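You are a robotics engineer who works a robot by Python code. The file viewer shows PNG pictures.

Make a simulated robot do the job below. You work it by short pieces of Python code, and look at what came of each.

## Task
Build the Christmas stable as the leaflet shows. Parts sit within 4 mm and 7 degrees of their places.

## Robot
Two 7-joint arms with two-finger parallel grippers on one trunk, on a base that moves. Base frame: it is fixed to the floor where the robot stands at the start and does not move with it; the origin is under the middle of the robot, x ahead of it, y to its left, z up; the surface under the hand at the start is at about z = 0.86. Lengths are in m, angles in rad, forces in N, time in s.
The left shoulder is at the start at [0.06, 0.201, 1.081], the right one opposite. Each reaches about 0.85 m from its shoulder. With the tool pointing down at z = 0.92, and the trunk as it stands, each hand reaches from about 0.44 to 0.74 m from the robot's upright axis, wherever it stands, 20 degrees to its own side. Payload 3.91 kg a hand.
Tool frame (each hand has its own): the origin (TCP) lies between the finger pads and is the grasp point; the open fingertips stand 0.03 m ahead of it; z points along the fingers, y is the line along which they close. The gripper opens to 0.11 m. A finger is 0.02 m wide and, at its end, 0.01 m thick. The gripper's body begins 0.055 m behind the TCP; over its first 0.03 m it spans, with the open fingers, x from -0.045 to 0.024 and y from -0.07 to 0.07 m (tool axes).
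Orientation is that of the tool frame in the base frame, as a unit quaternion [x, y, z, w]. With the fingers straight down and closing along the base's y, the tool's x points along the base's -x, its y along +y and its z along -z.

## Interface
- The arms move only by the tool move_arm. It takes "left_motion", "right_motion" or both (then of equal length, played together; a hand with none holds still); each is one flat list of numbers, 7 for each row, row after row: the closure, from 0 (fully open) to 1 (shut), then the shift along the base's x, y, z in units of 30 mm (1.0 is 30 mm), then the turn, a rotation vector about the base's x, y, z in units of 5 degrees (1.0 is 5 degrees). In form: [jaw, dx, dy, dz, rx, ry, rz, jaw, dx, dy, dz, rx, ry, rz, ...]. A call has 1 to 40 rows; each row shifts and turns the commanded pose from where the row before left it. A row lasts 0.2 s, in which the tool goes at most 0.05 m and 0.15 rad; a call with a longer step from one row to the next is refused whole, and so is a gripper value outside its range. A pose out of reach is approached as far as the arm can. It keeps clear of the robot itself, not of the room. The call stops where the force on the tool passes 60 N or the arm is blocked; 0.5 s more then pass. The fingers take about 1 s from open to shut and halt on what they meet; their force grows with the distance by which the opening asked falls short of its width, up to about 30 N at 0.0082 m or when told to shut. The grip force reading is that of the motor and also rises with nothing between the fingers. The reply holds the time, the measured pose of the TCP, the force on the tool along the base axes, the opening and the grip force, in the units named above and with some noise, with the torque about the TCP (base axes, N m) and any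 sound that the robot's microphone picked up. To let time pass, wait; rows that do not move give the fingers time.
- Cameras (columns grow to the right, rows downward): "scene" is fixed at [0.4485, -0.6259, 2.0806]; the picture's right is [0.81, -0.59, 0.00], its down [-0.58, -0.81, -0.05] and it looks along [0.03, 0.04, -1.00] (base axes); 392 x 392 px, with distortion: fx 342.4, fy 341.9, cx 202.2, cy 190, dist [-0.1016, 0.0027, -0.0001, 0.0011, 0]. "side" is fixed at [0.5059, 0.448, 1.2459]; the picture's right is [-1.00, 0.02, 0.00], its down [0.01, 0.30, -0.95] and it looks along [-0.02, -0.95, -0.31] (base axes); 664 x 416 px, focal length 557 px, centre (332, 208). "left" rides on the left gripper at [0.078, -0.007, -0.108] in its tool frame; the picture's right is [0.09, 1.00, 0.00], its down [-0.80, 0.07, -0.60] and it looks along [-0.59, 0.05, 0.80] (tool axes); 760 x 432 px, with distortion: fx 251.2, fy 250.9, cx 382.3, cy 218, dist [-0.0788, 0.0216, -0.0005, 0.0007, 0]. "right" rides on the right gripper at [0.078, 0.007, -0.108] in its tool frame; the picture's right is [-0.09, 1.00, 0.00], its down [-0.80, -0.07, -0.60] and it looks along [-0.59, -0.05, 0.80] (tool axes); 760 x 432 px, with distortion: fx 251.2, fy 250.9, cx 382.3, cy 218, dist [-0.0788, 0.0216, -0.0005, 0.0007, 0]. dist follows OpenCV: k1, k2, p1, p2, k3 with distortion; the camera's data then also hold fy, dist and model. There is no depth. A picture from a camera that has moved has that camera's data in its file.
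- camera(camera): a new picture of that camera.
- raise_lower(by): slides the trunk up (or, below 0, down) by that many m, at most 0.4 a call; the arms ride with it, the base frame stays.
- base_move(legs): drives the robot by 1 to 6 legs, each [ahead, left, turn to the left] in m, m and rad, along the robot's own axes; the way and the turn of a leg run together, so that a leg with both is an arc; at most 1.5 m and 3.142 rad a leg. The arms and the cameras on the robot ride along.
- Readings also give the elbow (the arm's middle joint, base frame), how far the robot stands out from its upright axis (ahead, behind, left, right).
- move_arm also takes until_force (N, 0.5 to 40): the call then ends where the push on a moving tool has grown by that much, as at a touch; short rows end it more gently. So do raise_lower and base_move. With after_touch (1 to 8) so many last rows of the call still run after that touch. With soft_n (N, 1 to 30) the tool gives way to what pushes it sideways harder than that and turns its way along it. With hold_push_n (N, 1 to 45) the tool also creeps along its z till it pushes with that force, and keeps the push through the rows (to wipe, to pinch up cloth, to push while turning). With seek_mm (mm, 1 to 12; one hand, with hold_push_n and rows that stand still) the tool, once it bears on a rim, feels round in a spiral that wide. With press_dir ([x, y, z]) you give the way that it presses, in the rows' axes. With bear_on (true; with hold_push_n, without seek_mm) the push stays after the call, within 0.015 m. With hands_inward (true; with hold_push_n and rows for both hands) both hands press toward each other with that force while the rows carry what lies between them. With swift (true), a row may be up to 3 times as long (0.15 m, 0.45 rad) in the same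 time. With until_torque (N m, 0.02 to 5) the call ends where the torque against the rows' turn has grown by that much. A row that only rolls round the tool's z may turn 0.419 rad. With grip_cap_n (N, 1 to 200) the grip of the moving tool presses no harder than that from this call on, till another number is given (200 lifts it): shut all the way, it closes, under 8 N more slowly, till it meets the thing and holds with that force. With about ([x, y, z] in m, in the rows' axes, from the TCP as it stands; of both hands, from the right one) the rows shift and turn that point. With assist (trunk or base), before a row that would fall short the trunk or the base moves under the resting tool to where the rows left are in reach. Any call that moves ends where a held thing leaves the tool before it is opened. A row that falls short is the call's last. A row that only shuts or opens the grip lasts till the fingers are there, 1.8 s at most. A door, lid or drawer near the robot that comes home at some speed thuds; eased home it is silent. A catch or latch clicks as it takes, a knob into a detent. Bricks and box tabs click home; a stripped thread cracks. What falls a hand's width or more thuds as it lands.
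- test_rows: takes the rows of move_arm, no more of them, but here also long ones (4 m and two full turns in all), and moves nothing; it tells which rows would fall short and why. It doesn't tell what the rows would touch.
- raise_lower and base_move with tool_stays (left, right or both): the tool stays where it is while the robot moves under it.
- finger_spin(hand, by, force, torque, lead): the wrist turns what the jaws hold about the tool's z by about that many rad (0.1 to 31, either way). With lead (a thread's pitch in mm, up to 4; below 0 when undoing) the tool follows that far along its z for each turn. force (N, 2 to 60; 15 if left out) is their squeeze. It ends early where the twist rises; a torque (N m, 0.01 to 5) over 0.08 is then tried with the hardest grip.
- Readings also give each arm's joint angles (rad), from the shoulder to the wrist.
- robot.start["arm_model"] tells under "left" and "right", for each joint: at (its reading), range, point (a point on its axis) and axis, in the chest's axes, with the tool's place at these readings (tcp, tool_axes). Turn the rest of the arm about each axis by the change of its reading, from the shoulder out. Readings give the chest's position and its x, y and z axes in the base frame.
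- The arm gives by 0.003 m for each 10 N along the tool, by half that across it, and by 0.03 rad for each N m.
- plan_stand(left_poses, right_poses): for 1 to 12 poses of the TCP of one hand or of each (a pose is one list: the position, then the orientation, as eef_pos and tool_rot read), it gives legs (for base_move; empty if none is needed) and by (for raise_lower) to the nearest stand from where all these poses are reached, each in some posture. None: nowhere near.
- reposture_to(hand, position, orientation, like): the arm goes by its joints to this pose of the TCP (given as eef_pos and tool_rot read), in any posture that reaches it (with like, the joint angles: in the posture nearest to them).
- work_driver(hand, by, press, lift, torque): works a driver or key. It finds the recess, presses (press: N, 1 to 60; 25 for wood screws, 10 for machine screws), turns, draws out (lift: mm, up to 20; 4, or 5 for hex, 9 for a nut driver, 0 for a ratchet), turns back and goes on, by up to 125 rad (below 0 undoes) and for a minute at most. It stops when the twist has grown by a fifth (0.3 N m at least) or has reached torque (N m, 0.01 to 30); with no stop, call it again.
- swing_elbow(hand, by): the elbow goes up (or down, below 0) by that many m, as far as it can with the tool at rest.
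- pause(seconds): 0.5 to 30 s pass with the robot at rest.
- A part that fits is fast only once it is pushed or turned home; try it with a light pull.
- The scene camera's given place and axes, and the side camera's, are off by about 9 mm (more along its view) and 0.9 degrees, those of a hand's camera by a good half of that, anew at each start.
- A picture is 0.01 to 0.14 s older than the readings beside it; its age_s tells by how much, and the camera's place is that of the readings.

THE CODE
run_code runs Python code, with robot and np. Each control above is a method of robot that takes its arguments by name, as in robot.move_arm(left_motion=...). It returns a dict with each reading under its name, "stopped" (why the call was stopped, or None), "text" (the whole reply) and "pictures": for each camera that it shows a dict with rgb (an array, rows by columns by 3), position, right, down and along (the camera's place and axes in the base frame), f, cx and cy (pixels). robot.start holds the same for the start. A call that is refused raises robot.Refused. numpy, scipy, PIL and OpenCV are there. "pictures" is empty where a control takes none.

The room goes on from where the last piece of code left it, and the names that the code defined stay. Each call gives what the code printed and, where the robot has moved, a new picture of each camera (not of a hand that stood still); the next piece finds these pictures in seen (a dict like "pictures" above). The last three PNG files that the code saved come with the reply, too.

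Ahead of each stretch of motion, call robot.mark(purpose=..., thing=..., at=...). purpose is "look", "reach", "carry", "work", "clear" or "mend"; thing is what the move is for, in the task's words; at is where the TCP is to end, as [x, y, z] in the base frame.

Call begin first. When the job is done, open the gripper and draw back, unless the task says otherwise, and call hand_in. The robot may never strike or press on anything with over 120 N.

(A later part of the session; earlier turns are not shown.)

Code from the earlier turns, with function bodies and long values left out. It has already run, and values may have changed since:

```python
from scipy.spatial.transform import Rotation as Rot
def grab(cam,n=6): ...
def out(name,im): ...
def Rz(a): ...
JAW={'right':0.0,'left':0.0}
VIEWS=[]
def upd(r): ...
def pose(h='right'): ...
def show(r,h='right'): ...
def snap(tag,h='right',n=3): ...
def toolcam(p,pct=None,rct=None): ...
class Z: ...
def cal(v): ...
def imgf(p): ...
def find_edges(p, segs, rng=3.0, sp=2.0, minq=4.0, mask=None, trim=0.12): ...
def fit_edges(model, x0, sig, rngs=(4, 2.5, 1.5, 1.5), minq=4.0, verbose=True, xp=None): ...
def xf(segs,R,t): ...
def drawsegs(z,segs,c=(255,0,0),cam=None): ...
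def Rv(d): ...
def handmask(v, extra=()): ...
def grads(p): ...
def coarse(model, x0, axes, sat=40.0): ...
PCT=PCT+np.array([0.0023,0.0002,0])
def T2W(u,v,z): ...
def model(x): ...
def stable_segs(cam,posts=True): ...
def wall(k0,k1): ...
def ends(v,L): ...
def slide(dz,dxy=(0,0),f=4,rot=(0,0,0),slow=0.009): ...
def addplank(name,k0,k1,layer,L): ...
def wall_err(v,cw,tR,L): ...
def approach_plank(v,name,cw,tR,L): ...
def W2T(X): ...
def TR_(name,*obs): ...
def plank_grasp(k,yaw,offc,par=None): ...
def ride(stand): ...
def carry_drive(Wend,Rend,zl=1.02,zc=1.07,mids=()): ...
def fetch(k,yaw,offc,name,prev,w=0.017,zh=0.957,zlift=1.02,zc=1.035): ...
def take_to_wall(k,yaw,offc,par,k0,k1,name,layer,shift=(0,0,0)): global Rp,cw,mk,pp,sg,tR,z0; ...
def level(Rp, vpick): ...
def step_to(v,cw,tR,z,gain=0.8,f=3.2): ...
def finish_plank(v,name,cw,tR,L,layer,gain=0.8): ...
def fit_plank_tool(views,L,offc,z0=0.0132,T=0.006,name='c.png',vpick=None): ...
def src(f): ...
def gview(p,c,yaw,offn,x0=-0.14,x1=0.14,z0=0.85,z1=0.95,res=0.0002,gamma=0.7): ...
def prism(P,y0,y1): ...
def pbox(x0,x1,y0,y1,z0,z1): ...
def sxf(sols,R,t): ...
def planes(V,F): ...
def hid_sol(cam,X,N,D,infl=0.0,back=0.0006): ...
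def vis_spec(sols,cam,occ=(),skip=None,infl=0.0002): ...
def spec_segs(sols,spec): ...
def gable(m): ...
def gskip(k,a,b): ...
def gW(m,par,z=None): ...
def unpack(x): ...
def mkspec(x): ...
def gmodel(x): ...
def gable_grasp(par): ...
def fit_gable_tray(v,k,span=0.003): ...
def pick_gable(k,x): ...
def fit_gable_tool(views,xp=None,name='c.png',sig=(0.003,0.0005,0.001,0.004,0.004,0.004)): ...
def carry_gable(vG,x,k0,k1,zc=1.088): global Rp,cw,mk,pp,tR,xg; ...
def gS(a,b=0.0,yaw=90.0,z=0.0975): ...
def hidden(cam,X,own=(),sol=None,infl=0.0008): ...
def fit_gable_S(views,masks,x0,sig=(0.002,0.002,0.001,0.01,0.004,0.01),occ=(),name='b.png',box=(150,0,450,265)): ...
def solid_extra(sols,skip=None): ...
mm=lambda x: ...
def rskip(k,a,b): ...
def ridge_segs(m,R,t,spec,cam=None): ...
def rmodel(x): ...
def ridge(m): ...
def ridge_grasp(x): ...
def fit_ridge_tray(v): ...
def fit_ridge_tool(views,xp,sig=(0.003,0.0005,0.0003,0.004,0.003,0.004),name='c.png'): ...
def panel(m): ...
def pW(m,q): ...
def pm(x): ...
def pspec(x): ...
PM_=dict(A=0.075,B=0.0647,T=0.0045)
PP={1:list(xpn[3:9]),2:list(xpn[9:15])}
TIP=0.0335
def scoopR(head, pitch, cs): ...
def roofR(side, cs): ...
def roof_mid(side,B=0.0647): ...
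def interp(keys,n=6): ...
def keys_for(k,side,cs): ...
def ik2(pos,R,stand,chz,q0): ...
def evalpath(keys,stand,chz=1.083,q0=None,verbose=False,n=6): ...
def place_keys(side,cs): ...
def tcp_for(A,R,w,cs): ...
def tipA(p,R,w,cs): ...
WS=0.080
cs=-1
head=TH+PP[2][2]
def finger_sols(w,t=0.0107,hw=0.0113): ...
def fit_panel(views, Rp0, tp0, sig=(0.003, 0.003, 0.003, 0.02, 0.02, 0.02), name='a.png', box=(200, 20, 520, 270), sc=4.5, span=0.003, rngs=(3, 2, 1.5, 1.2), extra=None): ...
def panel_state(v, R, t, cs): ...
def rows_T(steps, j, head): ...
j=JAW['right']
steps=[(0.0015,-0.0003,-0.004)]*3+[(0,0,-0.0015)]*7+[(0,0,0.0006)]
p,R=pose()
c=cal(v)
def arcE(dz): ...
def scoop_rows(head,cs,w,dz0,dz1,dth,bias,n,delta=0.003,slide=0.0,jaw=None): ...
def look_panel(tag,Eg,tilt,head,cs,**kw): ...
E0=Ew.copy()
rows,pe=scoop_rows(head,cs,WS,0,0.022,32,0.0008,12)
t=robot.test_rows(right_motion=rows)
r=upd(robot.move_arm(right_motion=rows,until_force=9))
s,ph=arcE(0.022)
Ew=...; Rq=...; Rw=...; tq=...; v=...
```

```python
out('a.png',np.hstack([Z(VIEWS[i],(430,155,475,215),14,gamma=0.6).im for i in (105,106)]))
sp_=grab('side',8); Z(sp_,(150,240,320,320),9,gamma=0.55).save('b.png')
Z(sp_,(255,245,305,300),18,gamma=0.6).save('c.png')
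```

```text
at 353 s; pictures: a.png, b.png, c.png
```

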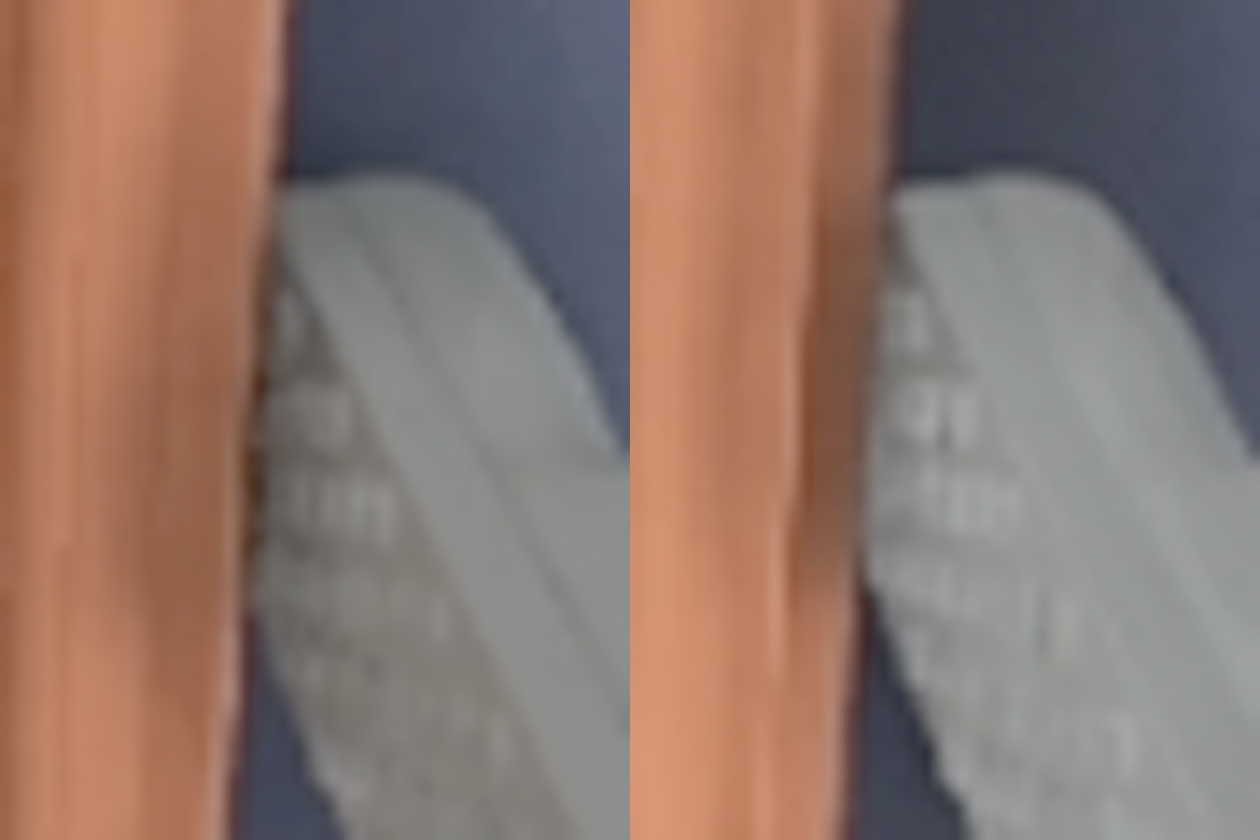

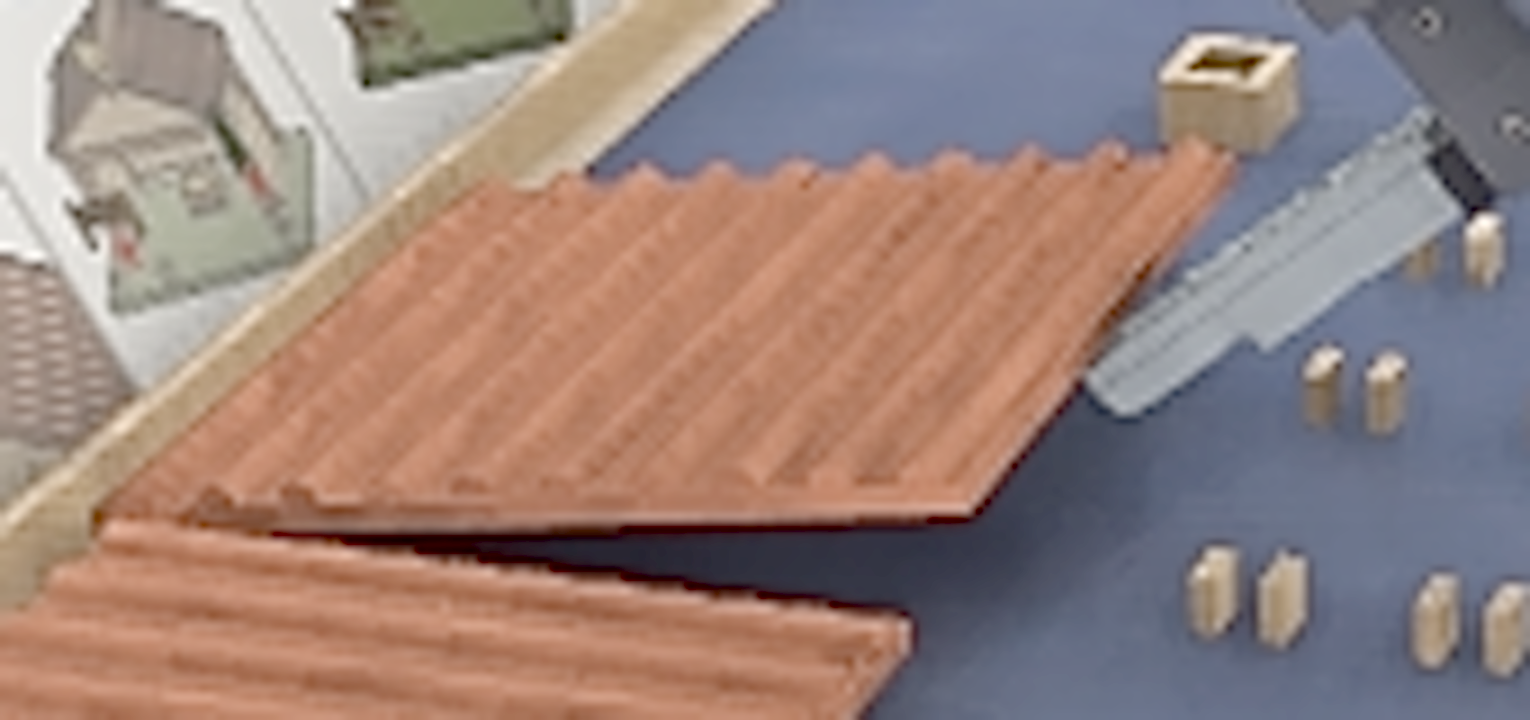

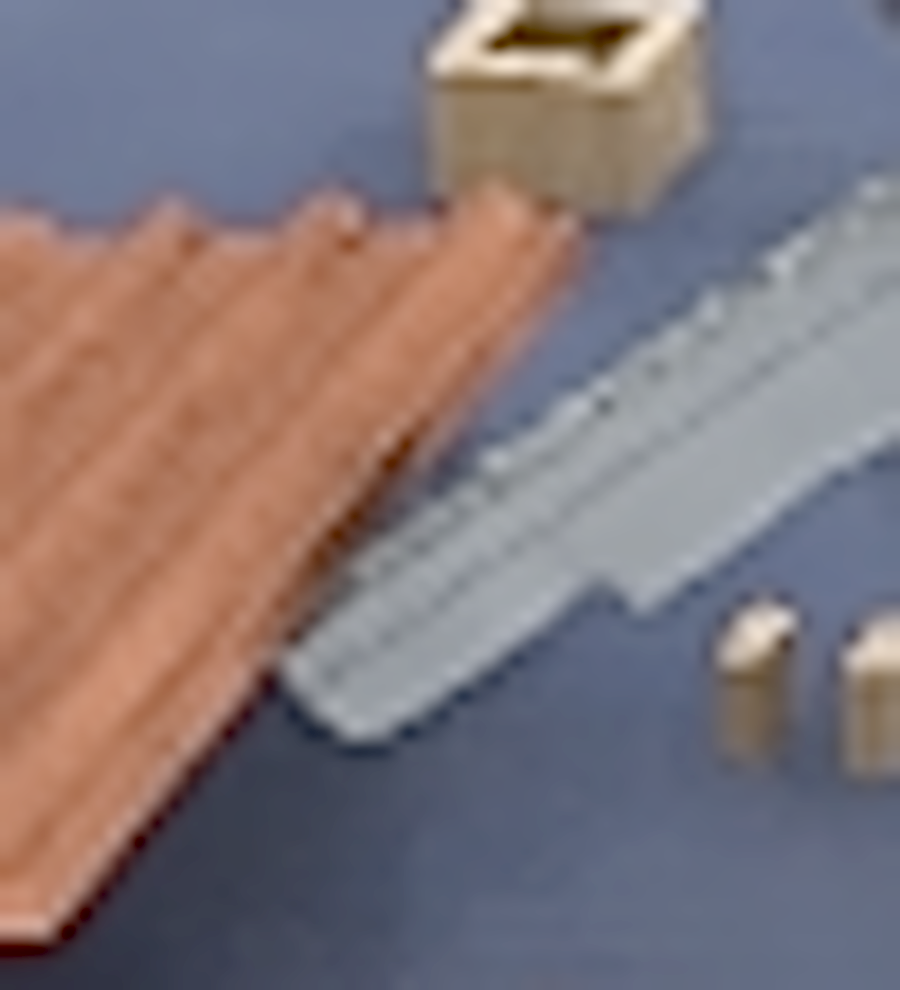

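```python
rows,pe=scoop_rows(head,cs,WS,0.022,0.036,11,0.0005,10,delta=0.001,slide=0.007)
t=robot.test_rows(right_motion=rows); print(t['text']); assert 'every row' in t['text']
r=upd(robot.move_arm(right_motion=rows,until_force=9)); show(r); print(r['right_joint angles'])
s,ph=arcE(0.034)
v,Rq,tq,Ew,Rw,Aw=look_panel('P2 lifted2',E0+Rz(head)[:,0]*s+[0,0,0.034],ph-1.5,head,cs,sig=(0.003,0.003,0.003,0.01,0.04,0.02),box=(240,20,520,270))
sp_=grab('side',6); Z(sp_,(150,220,330,320),8,gamma=0.55).save('b.png')
```

```text
end pitch 29.0 end tcp [ 0.5836 -0.3     0.9501]
every row is in reach
right t 355.4 stop None pos [ 0.5826 -0.3007  0.9493] yaw 75.29 tilt [-15.31 -58.87] F [0.2, -0.2, 0.0] T [0.0, -0.02, 0.0] w 0.0793 g 0.3
   >> right joints allow a turn about the tool's z of: [1.92, -5.585]
[-1.004, 1.054, -0.682, 2.012, -1.868, 0.642, 1.241]
view 107 P2 lifted2 cam in tool [ 0.0773  0.0054 -0.1078]
n 86 med 0.09 in 0.97
panel corr [-0.5  -0.56 -2.01] [ 0.03  1.34 -0.02] sd [2.54 0.42 1.43] [0.27 1.69 0.48]
edge vs fingertip: overlap 11.5  above face -3.9  sideways -0.1 mm; rel angle 13.4, skew 0.3
edge T [ 0.6393 -0.1379  0.9012] tip T [ 0.6512 -0.1379  0.899 ] tilt 15.8 roll 0.0 head 0.1 pitch 29.1
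at 355 s; pictures: scene, right, side, a.png, b.png
```

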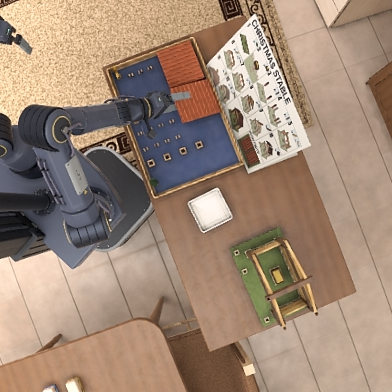

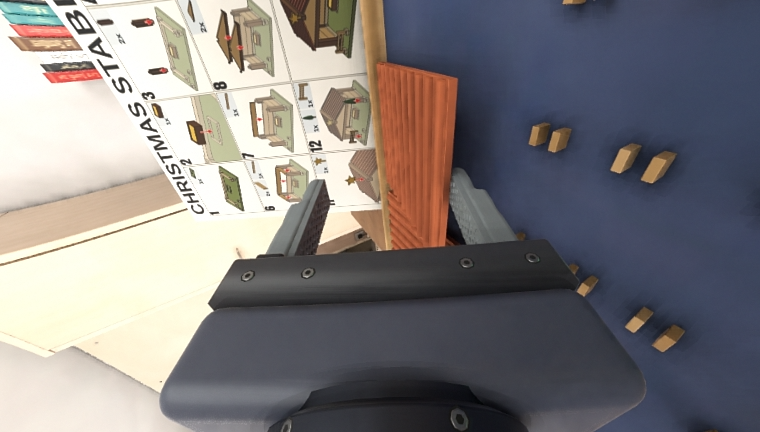

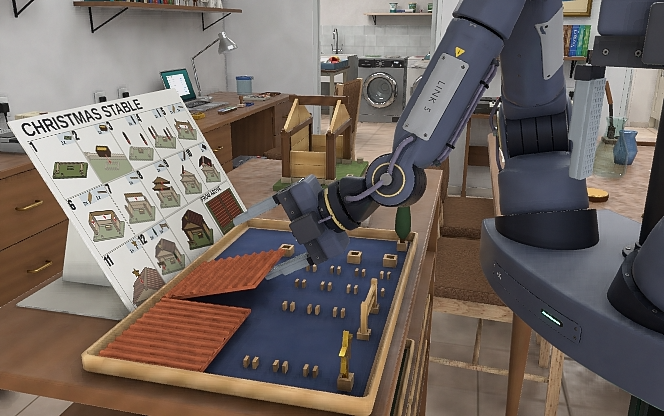

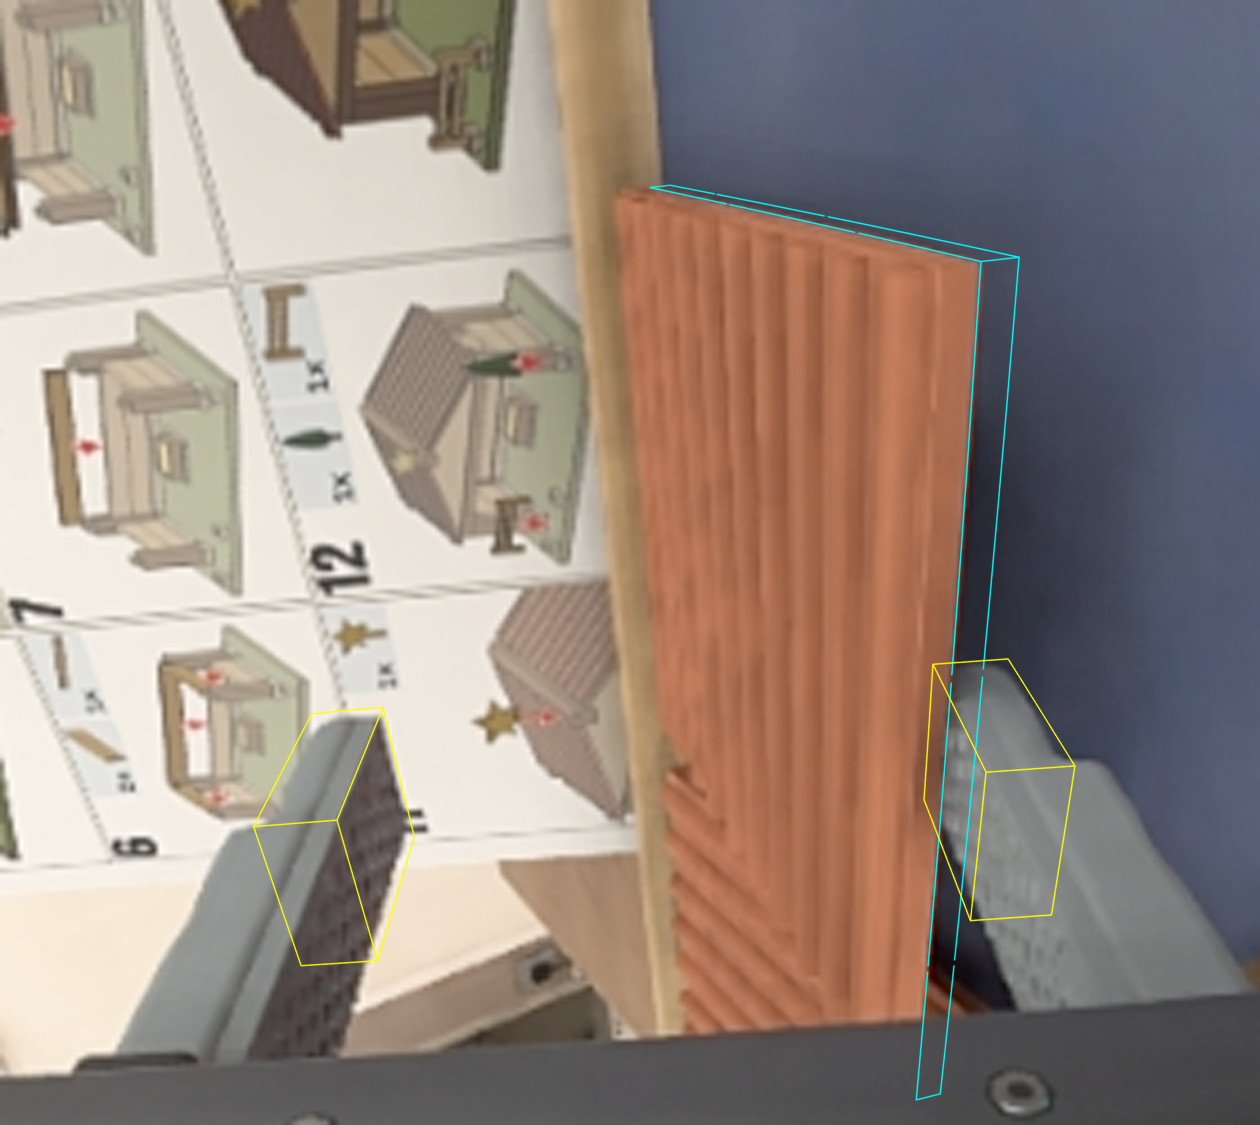

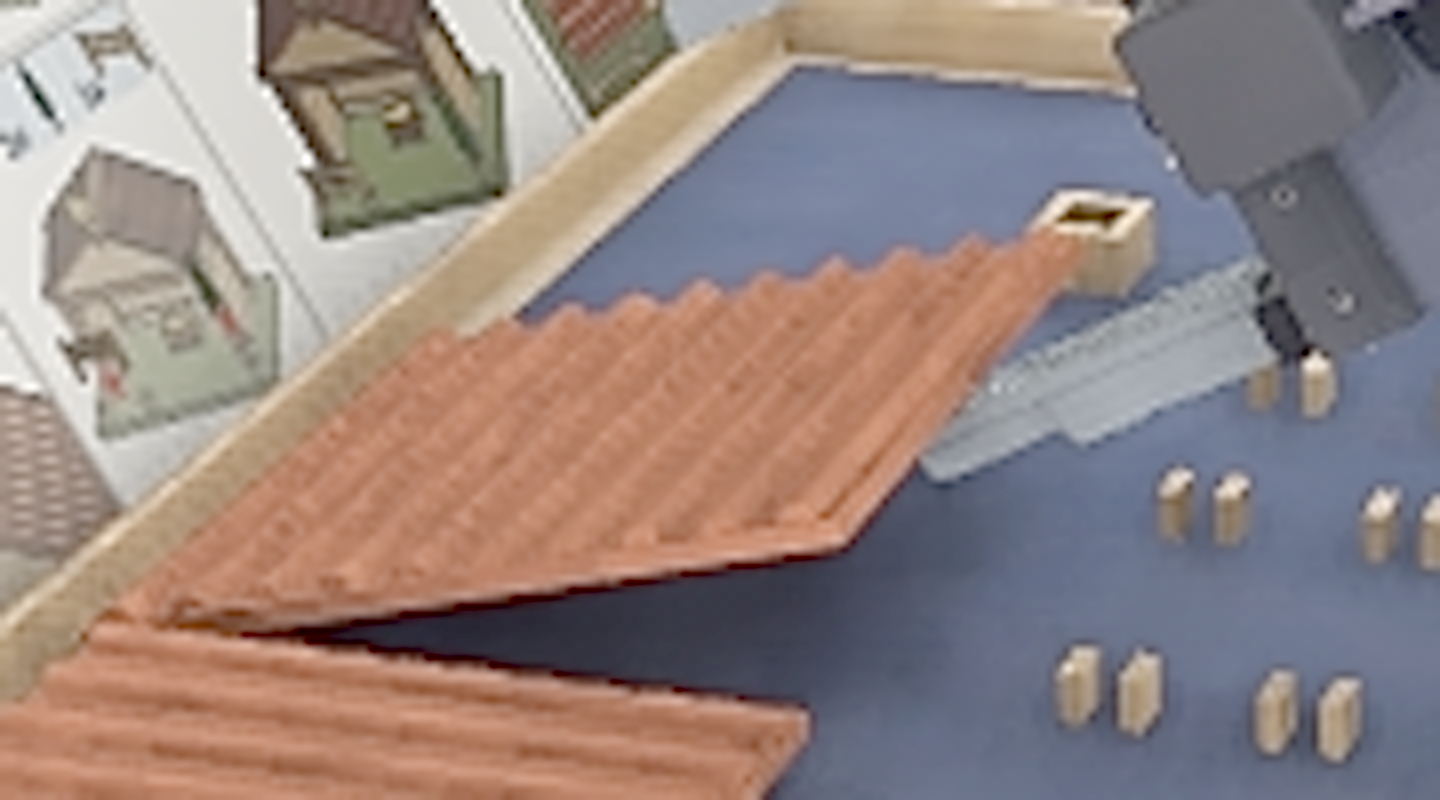

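```python
def panelR(cs,alpha):
    # panel axes in the tool frame: x into the panel, z its normal; alpha: panel flatter than the tool
    a=np.radians(alpha); ex=np.array([0,cs*np.sin(a),np.cos(a)]); ez=np.array([0,cs*np.cos(a),-np.sin(a)]); return np.c_[ex,np.cross(ez,ex),ez]
def pan_segs(R,t,T=0.0048):
    s0=sxf([pbox(0,0.15,-PM_['B'],PM_['B'],0,T)],R,t); cam=R.T@(PCT-t); B=PM_['B']; sy=np.sign(cam[1])
    S=[(np.array([0,-B,z]),np.array([0,0,z]),0) for z in(0,T)]+[(np.array([0,0,z]),np.array([0,B,z]),0) for z in(0,T)]
    S+=[(np.array([0,sy*B,0]),np.array([0,sy*B,T]),0)]
    S+=[(np.array([x0,sy*B,0]),np.array([x0+0.05,sy*B,0]),0) for x0 in(0,0.05,0.1)]
    if cam[2]>0.012: S+=[(np.array([0.1432,y0,T+0.0029]),np.array([0.1432,y0+0.04,T+0.0029]),0) for y0 in(-0.06,-0.02,0.02)]
    return xf(S,R,t)
def fit_on_pad(v,cs,x0,name='a.png',box=(300,30,520,260),search=True):
    m=handmask(v); imgf(v); grads(v); w=v['w']
    def Rt(x): return panelR(cs,x[1])@Rv([x[3],0,x[4]]),np.array([x[2],-cs*(w/2+x[5]),TIP-x[0]])
    mm=lambda x:[(toolcam(v),pan_segs(*Rt(x)),m)]
    xp=np.array([*x0,0,0,0.0003]); x=xp
    if search: x=coarse(mm,xp,[(0,np.arange(-0.006,0.0061,0.001)),(1,np.arange(-4,4.1,0.5)),(2,[-0.001,0,0.001])])
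    x,sd=fit_edges(mm,x,[0.004,3,0.002,0.004,0.006,0.0003],rngs=(2,1.5,1.2),minq=3,xp=xp)
    print('overlap %.1f alpha %.1f side %.1f'%(x[0]*1000,x[1],x[2]*1000),np.round(np.degrees(x[3:5]),2),'pad %.2f'%(x[5]*1000),'sd',np.round(sd*[1000,1,1000,57,57,1000],2))
    drawsegs(Z(toolcam(v),box,5,gamma=0.7),mm(x)[0][1],(0,255,255)).save(name)
    return Rt(x)
for i,x0,nm in ((106,[0.002,31,0],'b.png'),(107,[0.007,15,0],'a.png')):
    Rq,tq=fit_on_pad(VIEWS[i],cs,x0,nm); Ew,Rw,Aw=panel_state(VIEWS[i],Rq,tq,cs); print('far bottom edge',W2T(Ew+Rw[:,0]*0.15))
```

```text
n 224 med 0.16 in 0.96
overlap 1.4 alpha 35.0 side 0.3 [-0.33 -0.55] pad 0.14 sd [1.05 0.2  0.13 0.1  0.07 0.23]
edge vs fingertip: overlap 1.4  above face -0.1  sideways 0.3 mm; rel angle 35.0, skew 0.5
edge T [ 0.6398 -0.1376  0.8892] tip T [ 0.6409 -0.1373  0.8885] tilt 4.8 roll -0.4 head -0.3 pitch 39.8
far bottom edge [ 0.7892 -0.1384  0.8766]
n 153 med 0.18 in 0.85
overlap 9.5 alpha 18.5 side 0.2 [ 0.04 -0.14] pad 0.31 sd [1.05 0.14 0.16 0.1  0.12 0.26]
edge vs fingertip: overlap 9.5  above face -0.3  sideways 0.2 mm; rel angle 18.5, skew 0.1
edge T [ 0.6427 -0.1381  0.9034] tip T [ 0.6512 -0.1379  0.899 ] tilt 10.7 roll 0.2 head 0.3 pitch 29.1
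far bottom edge [ 0.7901 -0.1374  0.8756]
at 355 s; pictures: b.png, a.png
```

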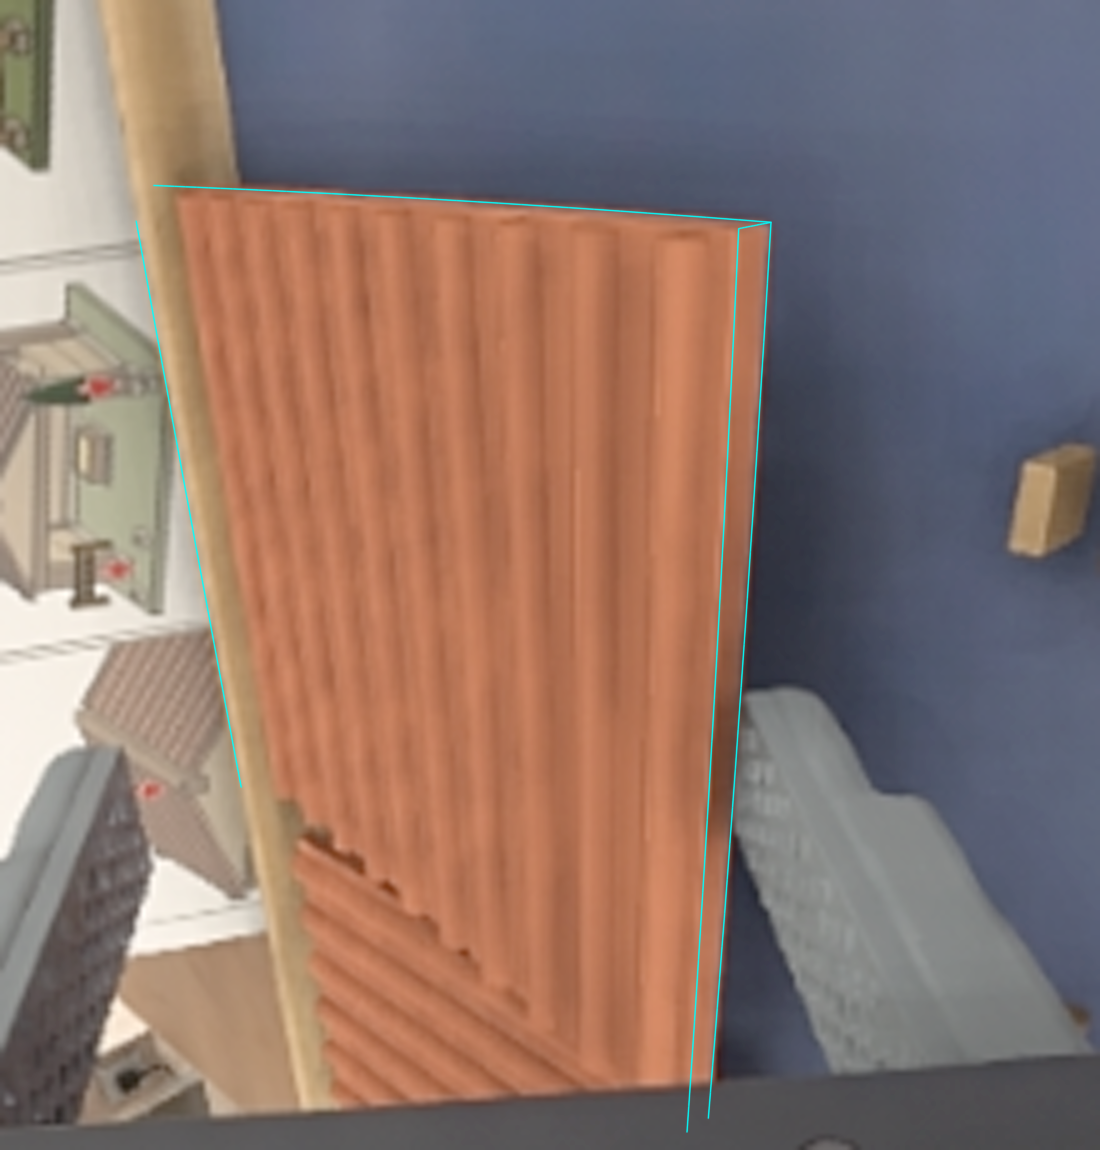

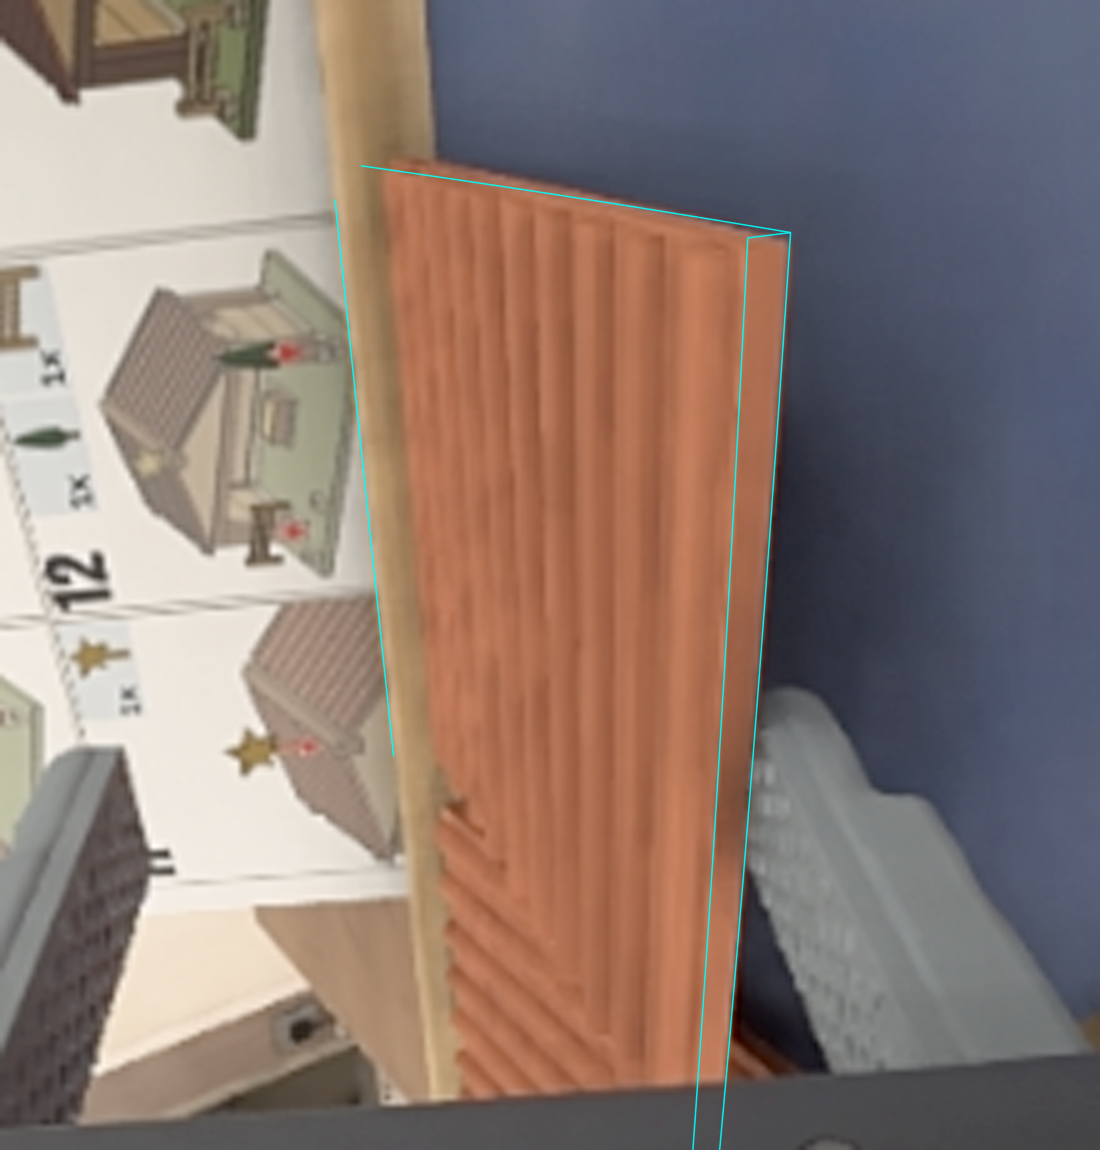

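```python
for i,x0,nm in ((106,[0.0015,31.3,0],'b.png'),(107,[0.009,14.5,0],'a.png')):
    Rq,tq=fit_on_pad(VIEWS[i],cs,x0,nm,search=False); Ew,Rw,Aw=panel_state(VIEWS[i],Rq,tq,cs); print('far bottom edge',W2T(Ew+Rw[:,0]*0.15))
```

```text
n 221 med 0.14 in 0.96
overlap -0.3 alpha 31.8 side -0.0 [ 0.05 -0.13] pad 0.65 sd [1.07 0.19 0.13 0.09 0.07 0.24]
edge vs fingertip: overlap -0.3  above face -0.6  sideways -0.0 mm; rel angle 31.8, skew 0.1
edge T [ 0.6408 -0.1373  0.8878] tip T [ 0.6409 -0.1373  0.8885] tilt 8.0 roll -0.0 head 0.1 pitch 39.8
far bottom edge [ 0.7893 -0.137   0.8669]
n 178 med 0.15 in 0.92
overlap 9.7 alpha 14.4 side -0.4 [-0.09 -0.56] pad 0.21 sd [1.08 0.13 0.15 0.08 0.08 0.26]
edge vs fingertip: overlap 9.7  above face -0.2  sideways -0.4 mm; rel angle 14.4, skew 0.6
edge T [ 0.6426 -0.1376  0.9036] tip T [ 0.6512 -0.1379  0.899 ] tilt 14.8 roll -0.0 head -0.1 pitch 29.1
far bottom edge [ 0.7876 -0.1378  0.8654]
at 355 s; pictures: b.png, a.png
```

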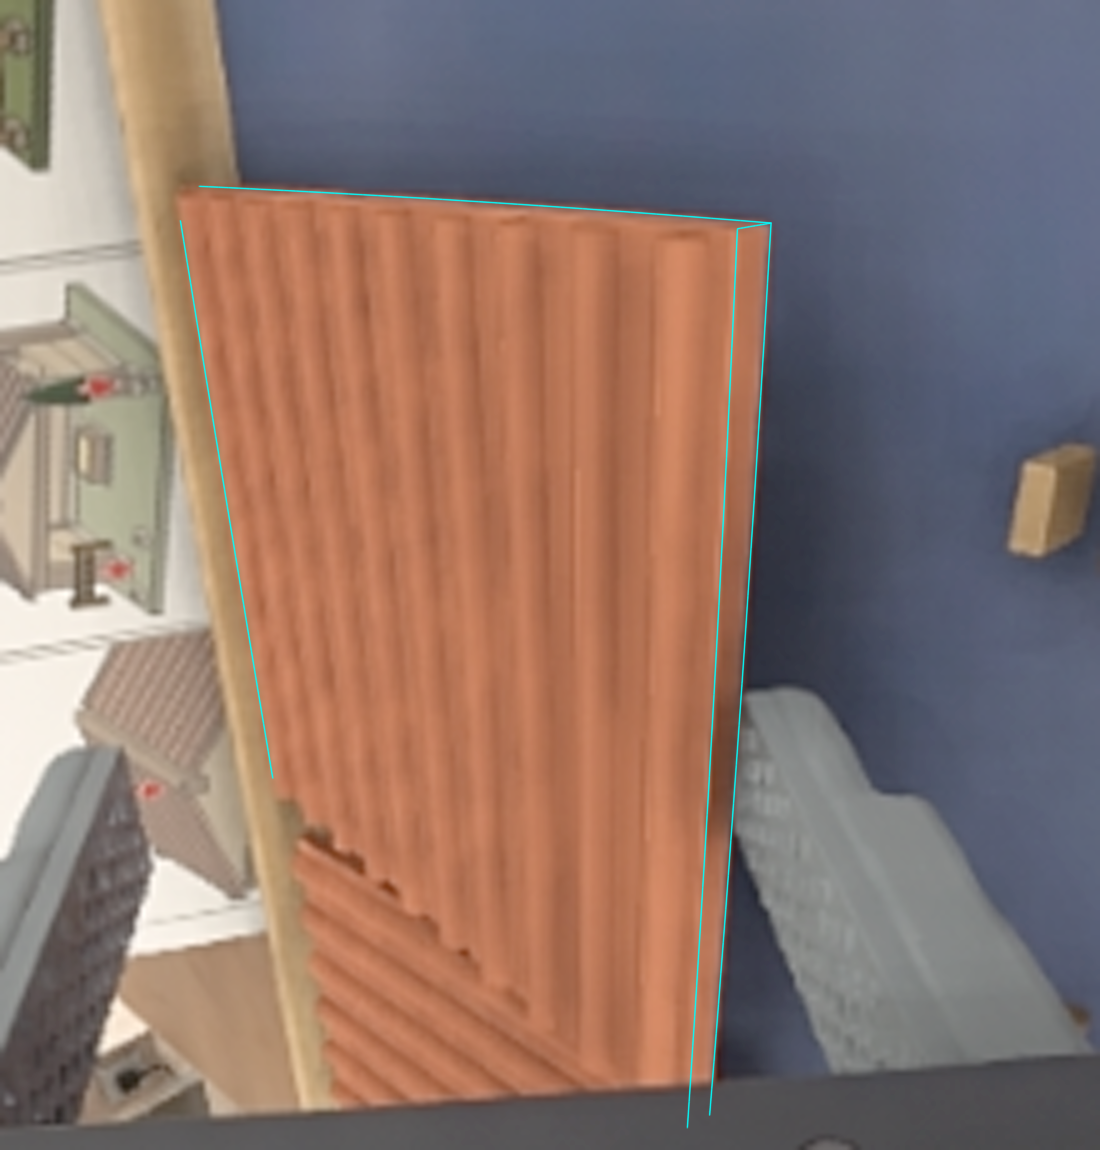

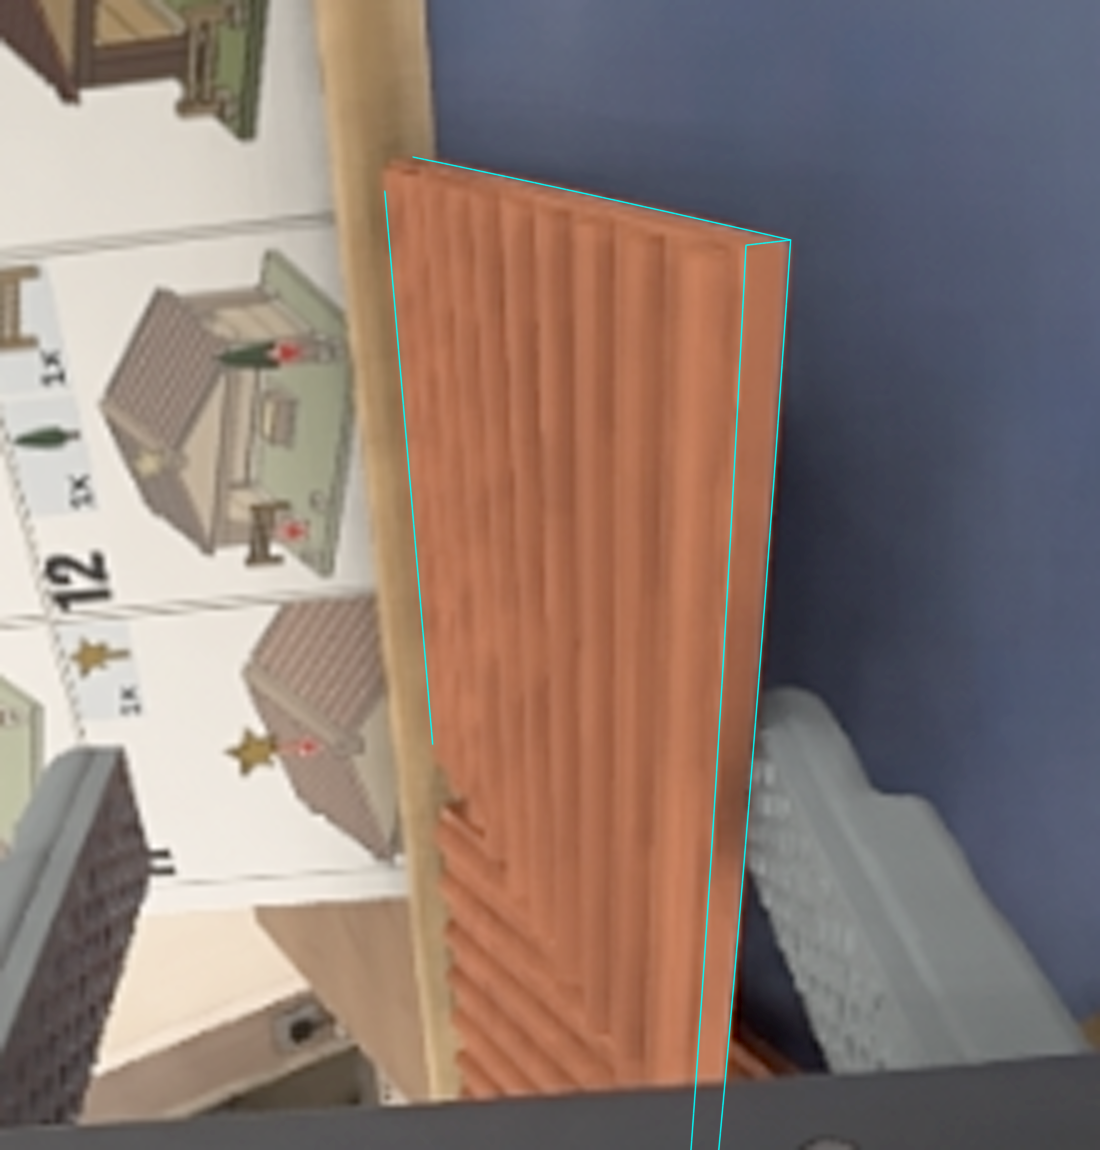

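```python
p,R=pose(); d=-R[:,2]*0.0022; j0=JAW['right']
js=[j0+(0.93-j0)*a for a in (0.15,0.35,0.55,0.75,0.9,1.0)]+[1.0,1.0,1.0]; ws=[0,0,0.2,0.3,0.3,0.2,0,0,0]
rows=[float(a) for jj,w_ in zip(js,ws) for a in [jj,*(d*w_/0.03),0,0,0]]
r=upd(robot.move_arm(right_motion=rows)); JAW['right']=1.0; show(r)
v=snap('P2 gripped'); vG=v
Z(v,(330,30,450,260),5,gamma=0.6).save('a.png')
sp_=grab('side',6); Z(sp_,(150,200,330,320),8,gamma=0.55).save('b.png')
```

```text
right t 358.8 stop None pos [ 0.5813 -0.2994  0.9507] yaw 75.01 tilt [-15.61 -58.75] F [0.12, -0.13, -0.36] T [0.01, 0.08, 0.01] w 0.0076 g 30.3
   >> right joints allow a turn about the tool's z of: [1.92, -5.585]
view 108 P2 gripped cam in tool [ 0.0784  0.0057 -0.1089]
at 359 s; pictures: scene, right, side, a.png, b.png
```

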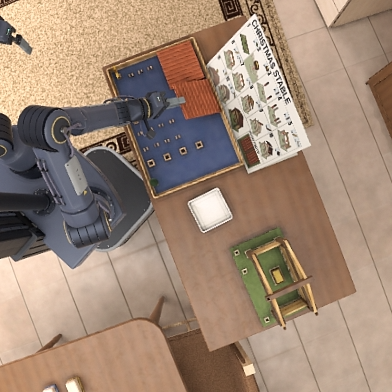

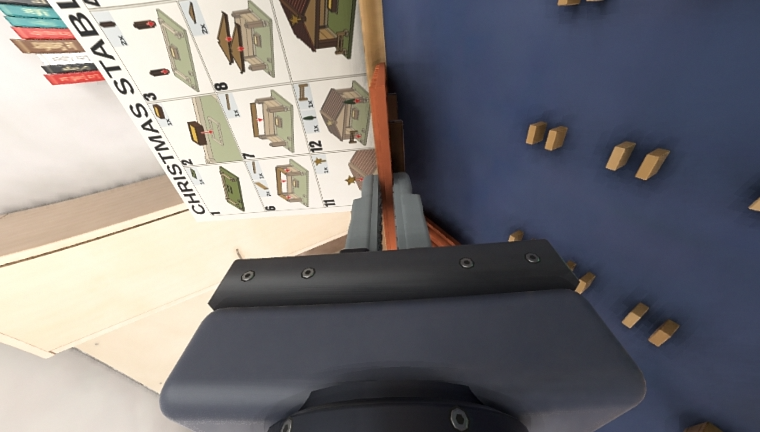

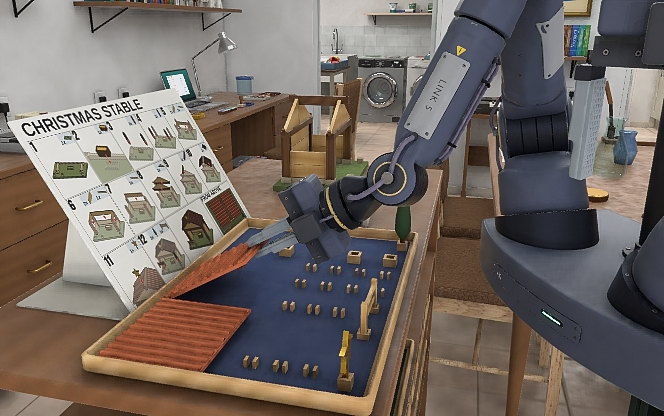

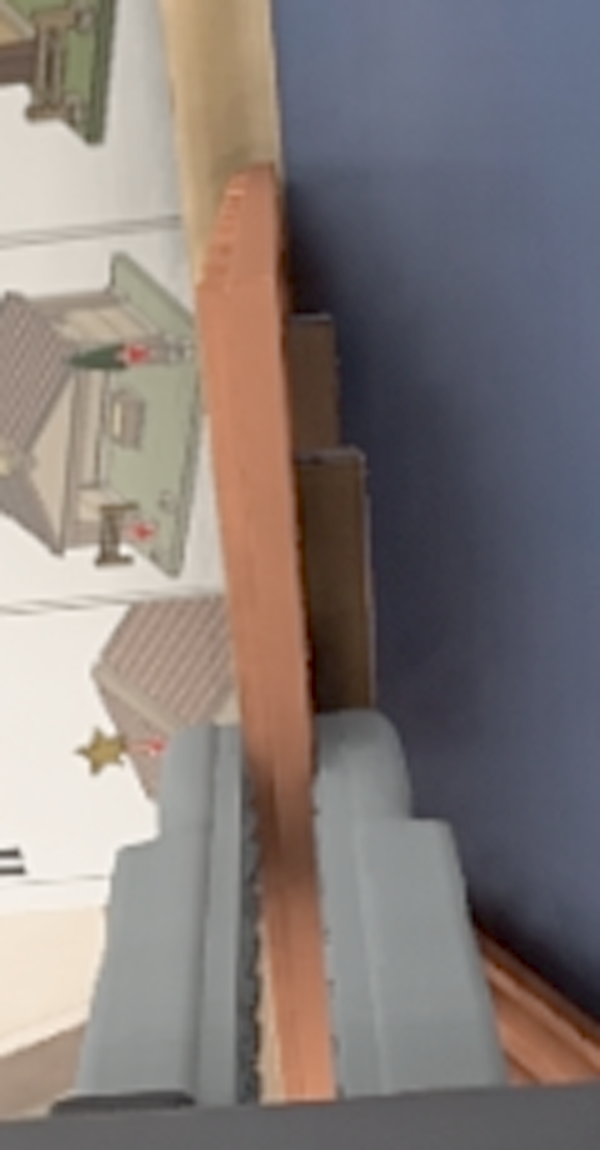

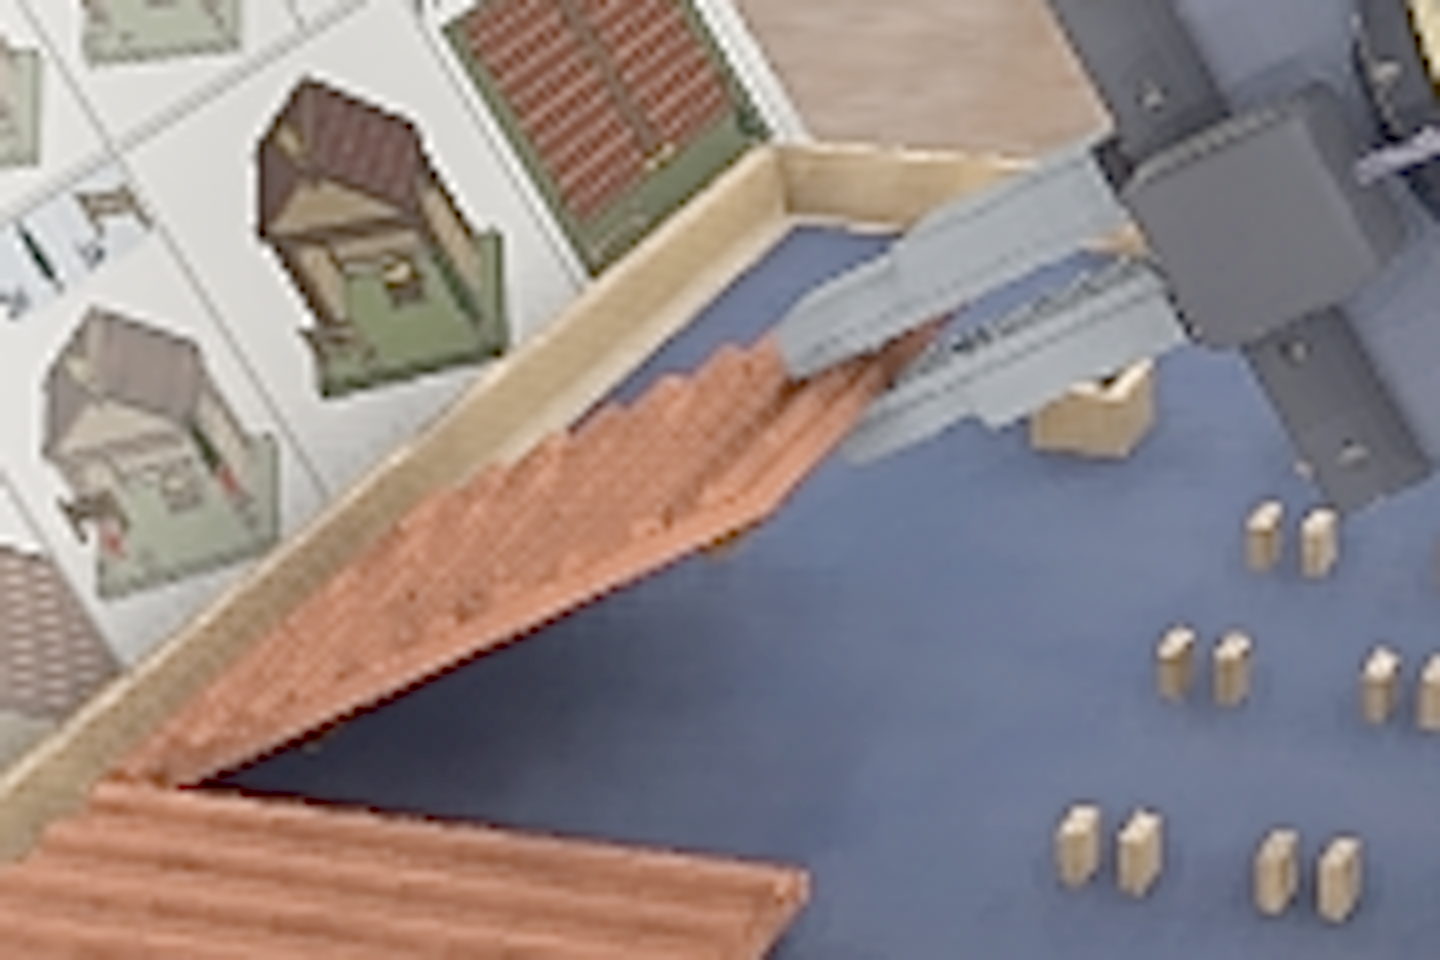

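```python
SG=grab('side',12); SG.pop('all'); SG['tcp'],SG['R']=cal(vG)['tcp'],cal(vG)['R']
PB=dict(T=0.0048,S0=0.025,BW=0.006,BH=0.0078,E0=0.040,E1=0.040)
def panel_full(m,ribs=False):
    B=PM_['B']; S=[pbox(0,0.15,-B,B,0,m['T'])]
    for s0,s1 in ((m['S0'],m['S0']+m['BW']),(0.15-m['S0']-m['BW'],0.15-m['S0'])): S.append(pbox(s0,s1,-m['E0'],m['E1'],-m['BH'],0))
    return S
Rq=panelR(cs,0); tq=np.array([0,-cs*0.0041,TIP-0.013])
so=sxf(panel_full(PB),Rq,tq)
drawsegs(Z(toolcam(vG),(350,50,430,200),8,gamma=0.55),spec_segs(so,vis_spec(so,PCT)),(0,255,255)).save('a.png')
def toW(sols,c): return sxf(sols,c['R'],c['tcp'])
soW=toW(so+finger_sols(0.0076),SG)+pW(PM_,PP[1])
drawsegs(Z(SG,(150,215,310,320),9,gamma=0.55),spec_segs(soW,vis_spec(soW,SG['position'])),(0,255,255)).save('b.png')
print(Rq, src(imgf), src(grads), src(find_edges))
```

```text
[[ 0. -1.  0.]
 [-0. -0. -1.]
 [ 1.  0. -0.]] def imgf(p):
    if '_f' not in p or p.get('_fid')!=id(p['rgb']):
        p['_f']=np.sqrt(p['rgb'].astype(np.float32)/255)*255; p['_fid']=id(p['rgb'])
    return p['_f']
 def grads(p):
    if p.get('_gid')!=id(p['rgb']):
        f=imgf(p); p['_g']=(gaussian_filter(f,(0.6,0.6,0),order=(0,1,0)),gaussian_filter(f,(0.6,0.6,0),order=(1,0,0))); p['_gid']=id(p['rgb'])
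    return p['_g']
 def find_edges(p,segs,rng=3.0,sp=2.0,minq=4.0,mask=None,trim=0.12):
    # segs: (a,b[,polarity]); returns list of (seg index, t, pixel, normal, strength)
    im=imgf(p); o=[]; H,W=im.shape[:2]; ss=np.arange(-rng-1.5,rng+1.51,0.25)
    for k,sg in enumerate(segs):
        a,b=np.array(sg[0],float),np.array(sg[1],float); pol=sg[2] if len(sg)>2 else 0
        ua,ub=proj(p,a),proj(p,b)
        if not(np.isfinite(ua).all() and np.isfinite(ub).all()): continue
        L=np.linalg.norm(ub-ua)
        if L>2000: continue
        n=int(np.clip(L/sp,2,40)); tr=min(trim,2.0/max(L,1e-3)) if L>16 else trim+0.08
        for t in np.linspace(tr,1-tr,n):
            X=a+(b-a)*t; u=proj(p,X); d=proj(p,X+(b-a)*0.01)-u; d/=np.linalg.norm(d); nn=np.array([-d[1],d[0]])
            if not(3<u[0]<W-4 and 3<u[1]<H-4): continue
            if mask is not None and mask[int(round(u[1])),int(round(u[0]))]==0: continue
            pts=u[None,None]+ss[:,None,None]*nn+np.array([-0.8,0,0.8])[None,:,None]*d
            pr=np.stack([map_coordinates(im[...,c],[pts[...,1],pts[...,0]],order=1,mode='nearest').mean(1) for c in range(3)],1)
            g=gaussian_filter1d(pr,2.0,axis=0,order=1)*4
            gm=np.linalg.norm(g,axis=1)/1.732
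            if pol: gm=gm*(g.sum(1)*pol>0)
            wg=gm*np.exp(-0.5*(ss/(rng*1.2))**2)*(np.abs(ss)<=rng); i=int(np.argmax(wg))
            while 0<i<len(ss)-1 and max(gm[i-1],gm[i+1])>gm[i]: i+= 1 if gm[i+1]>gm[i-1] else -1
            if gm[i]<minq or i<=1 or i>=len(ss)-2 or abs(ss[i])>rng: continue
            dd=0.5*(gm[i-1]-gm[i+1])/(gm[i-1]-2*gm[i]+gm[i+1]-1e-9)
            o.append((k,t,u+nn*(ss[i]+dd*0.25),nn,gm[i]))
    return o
at 359 s; pictures: a.png, b.png
```

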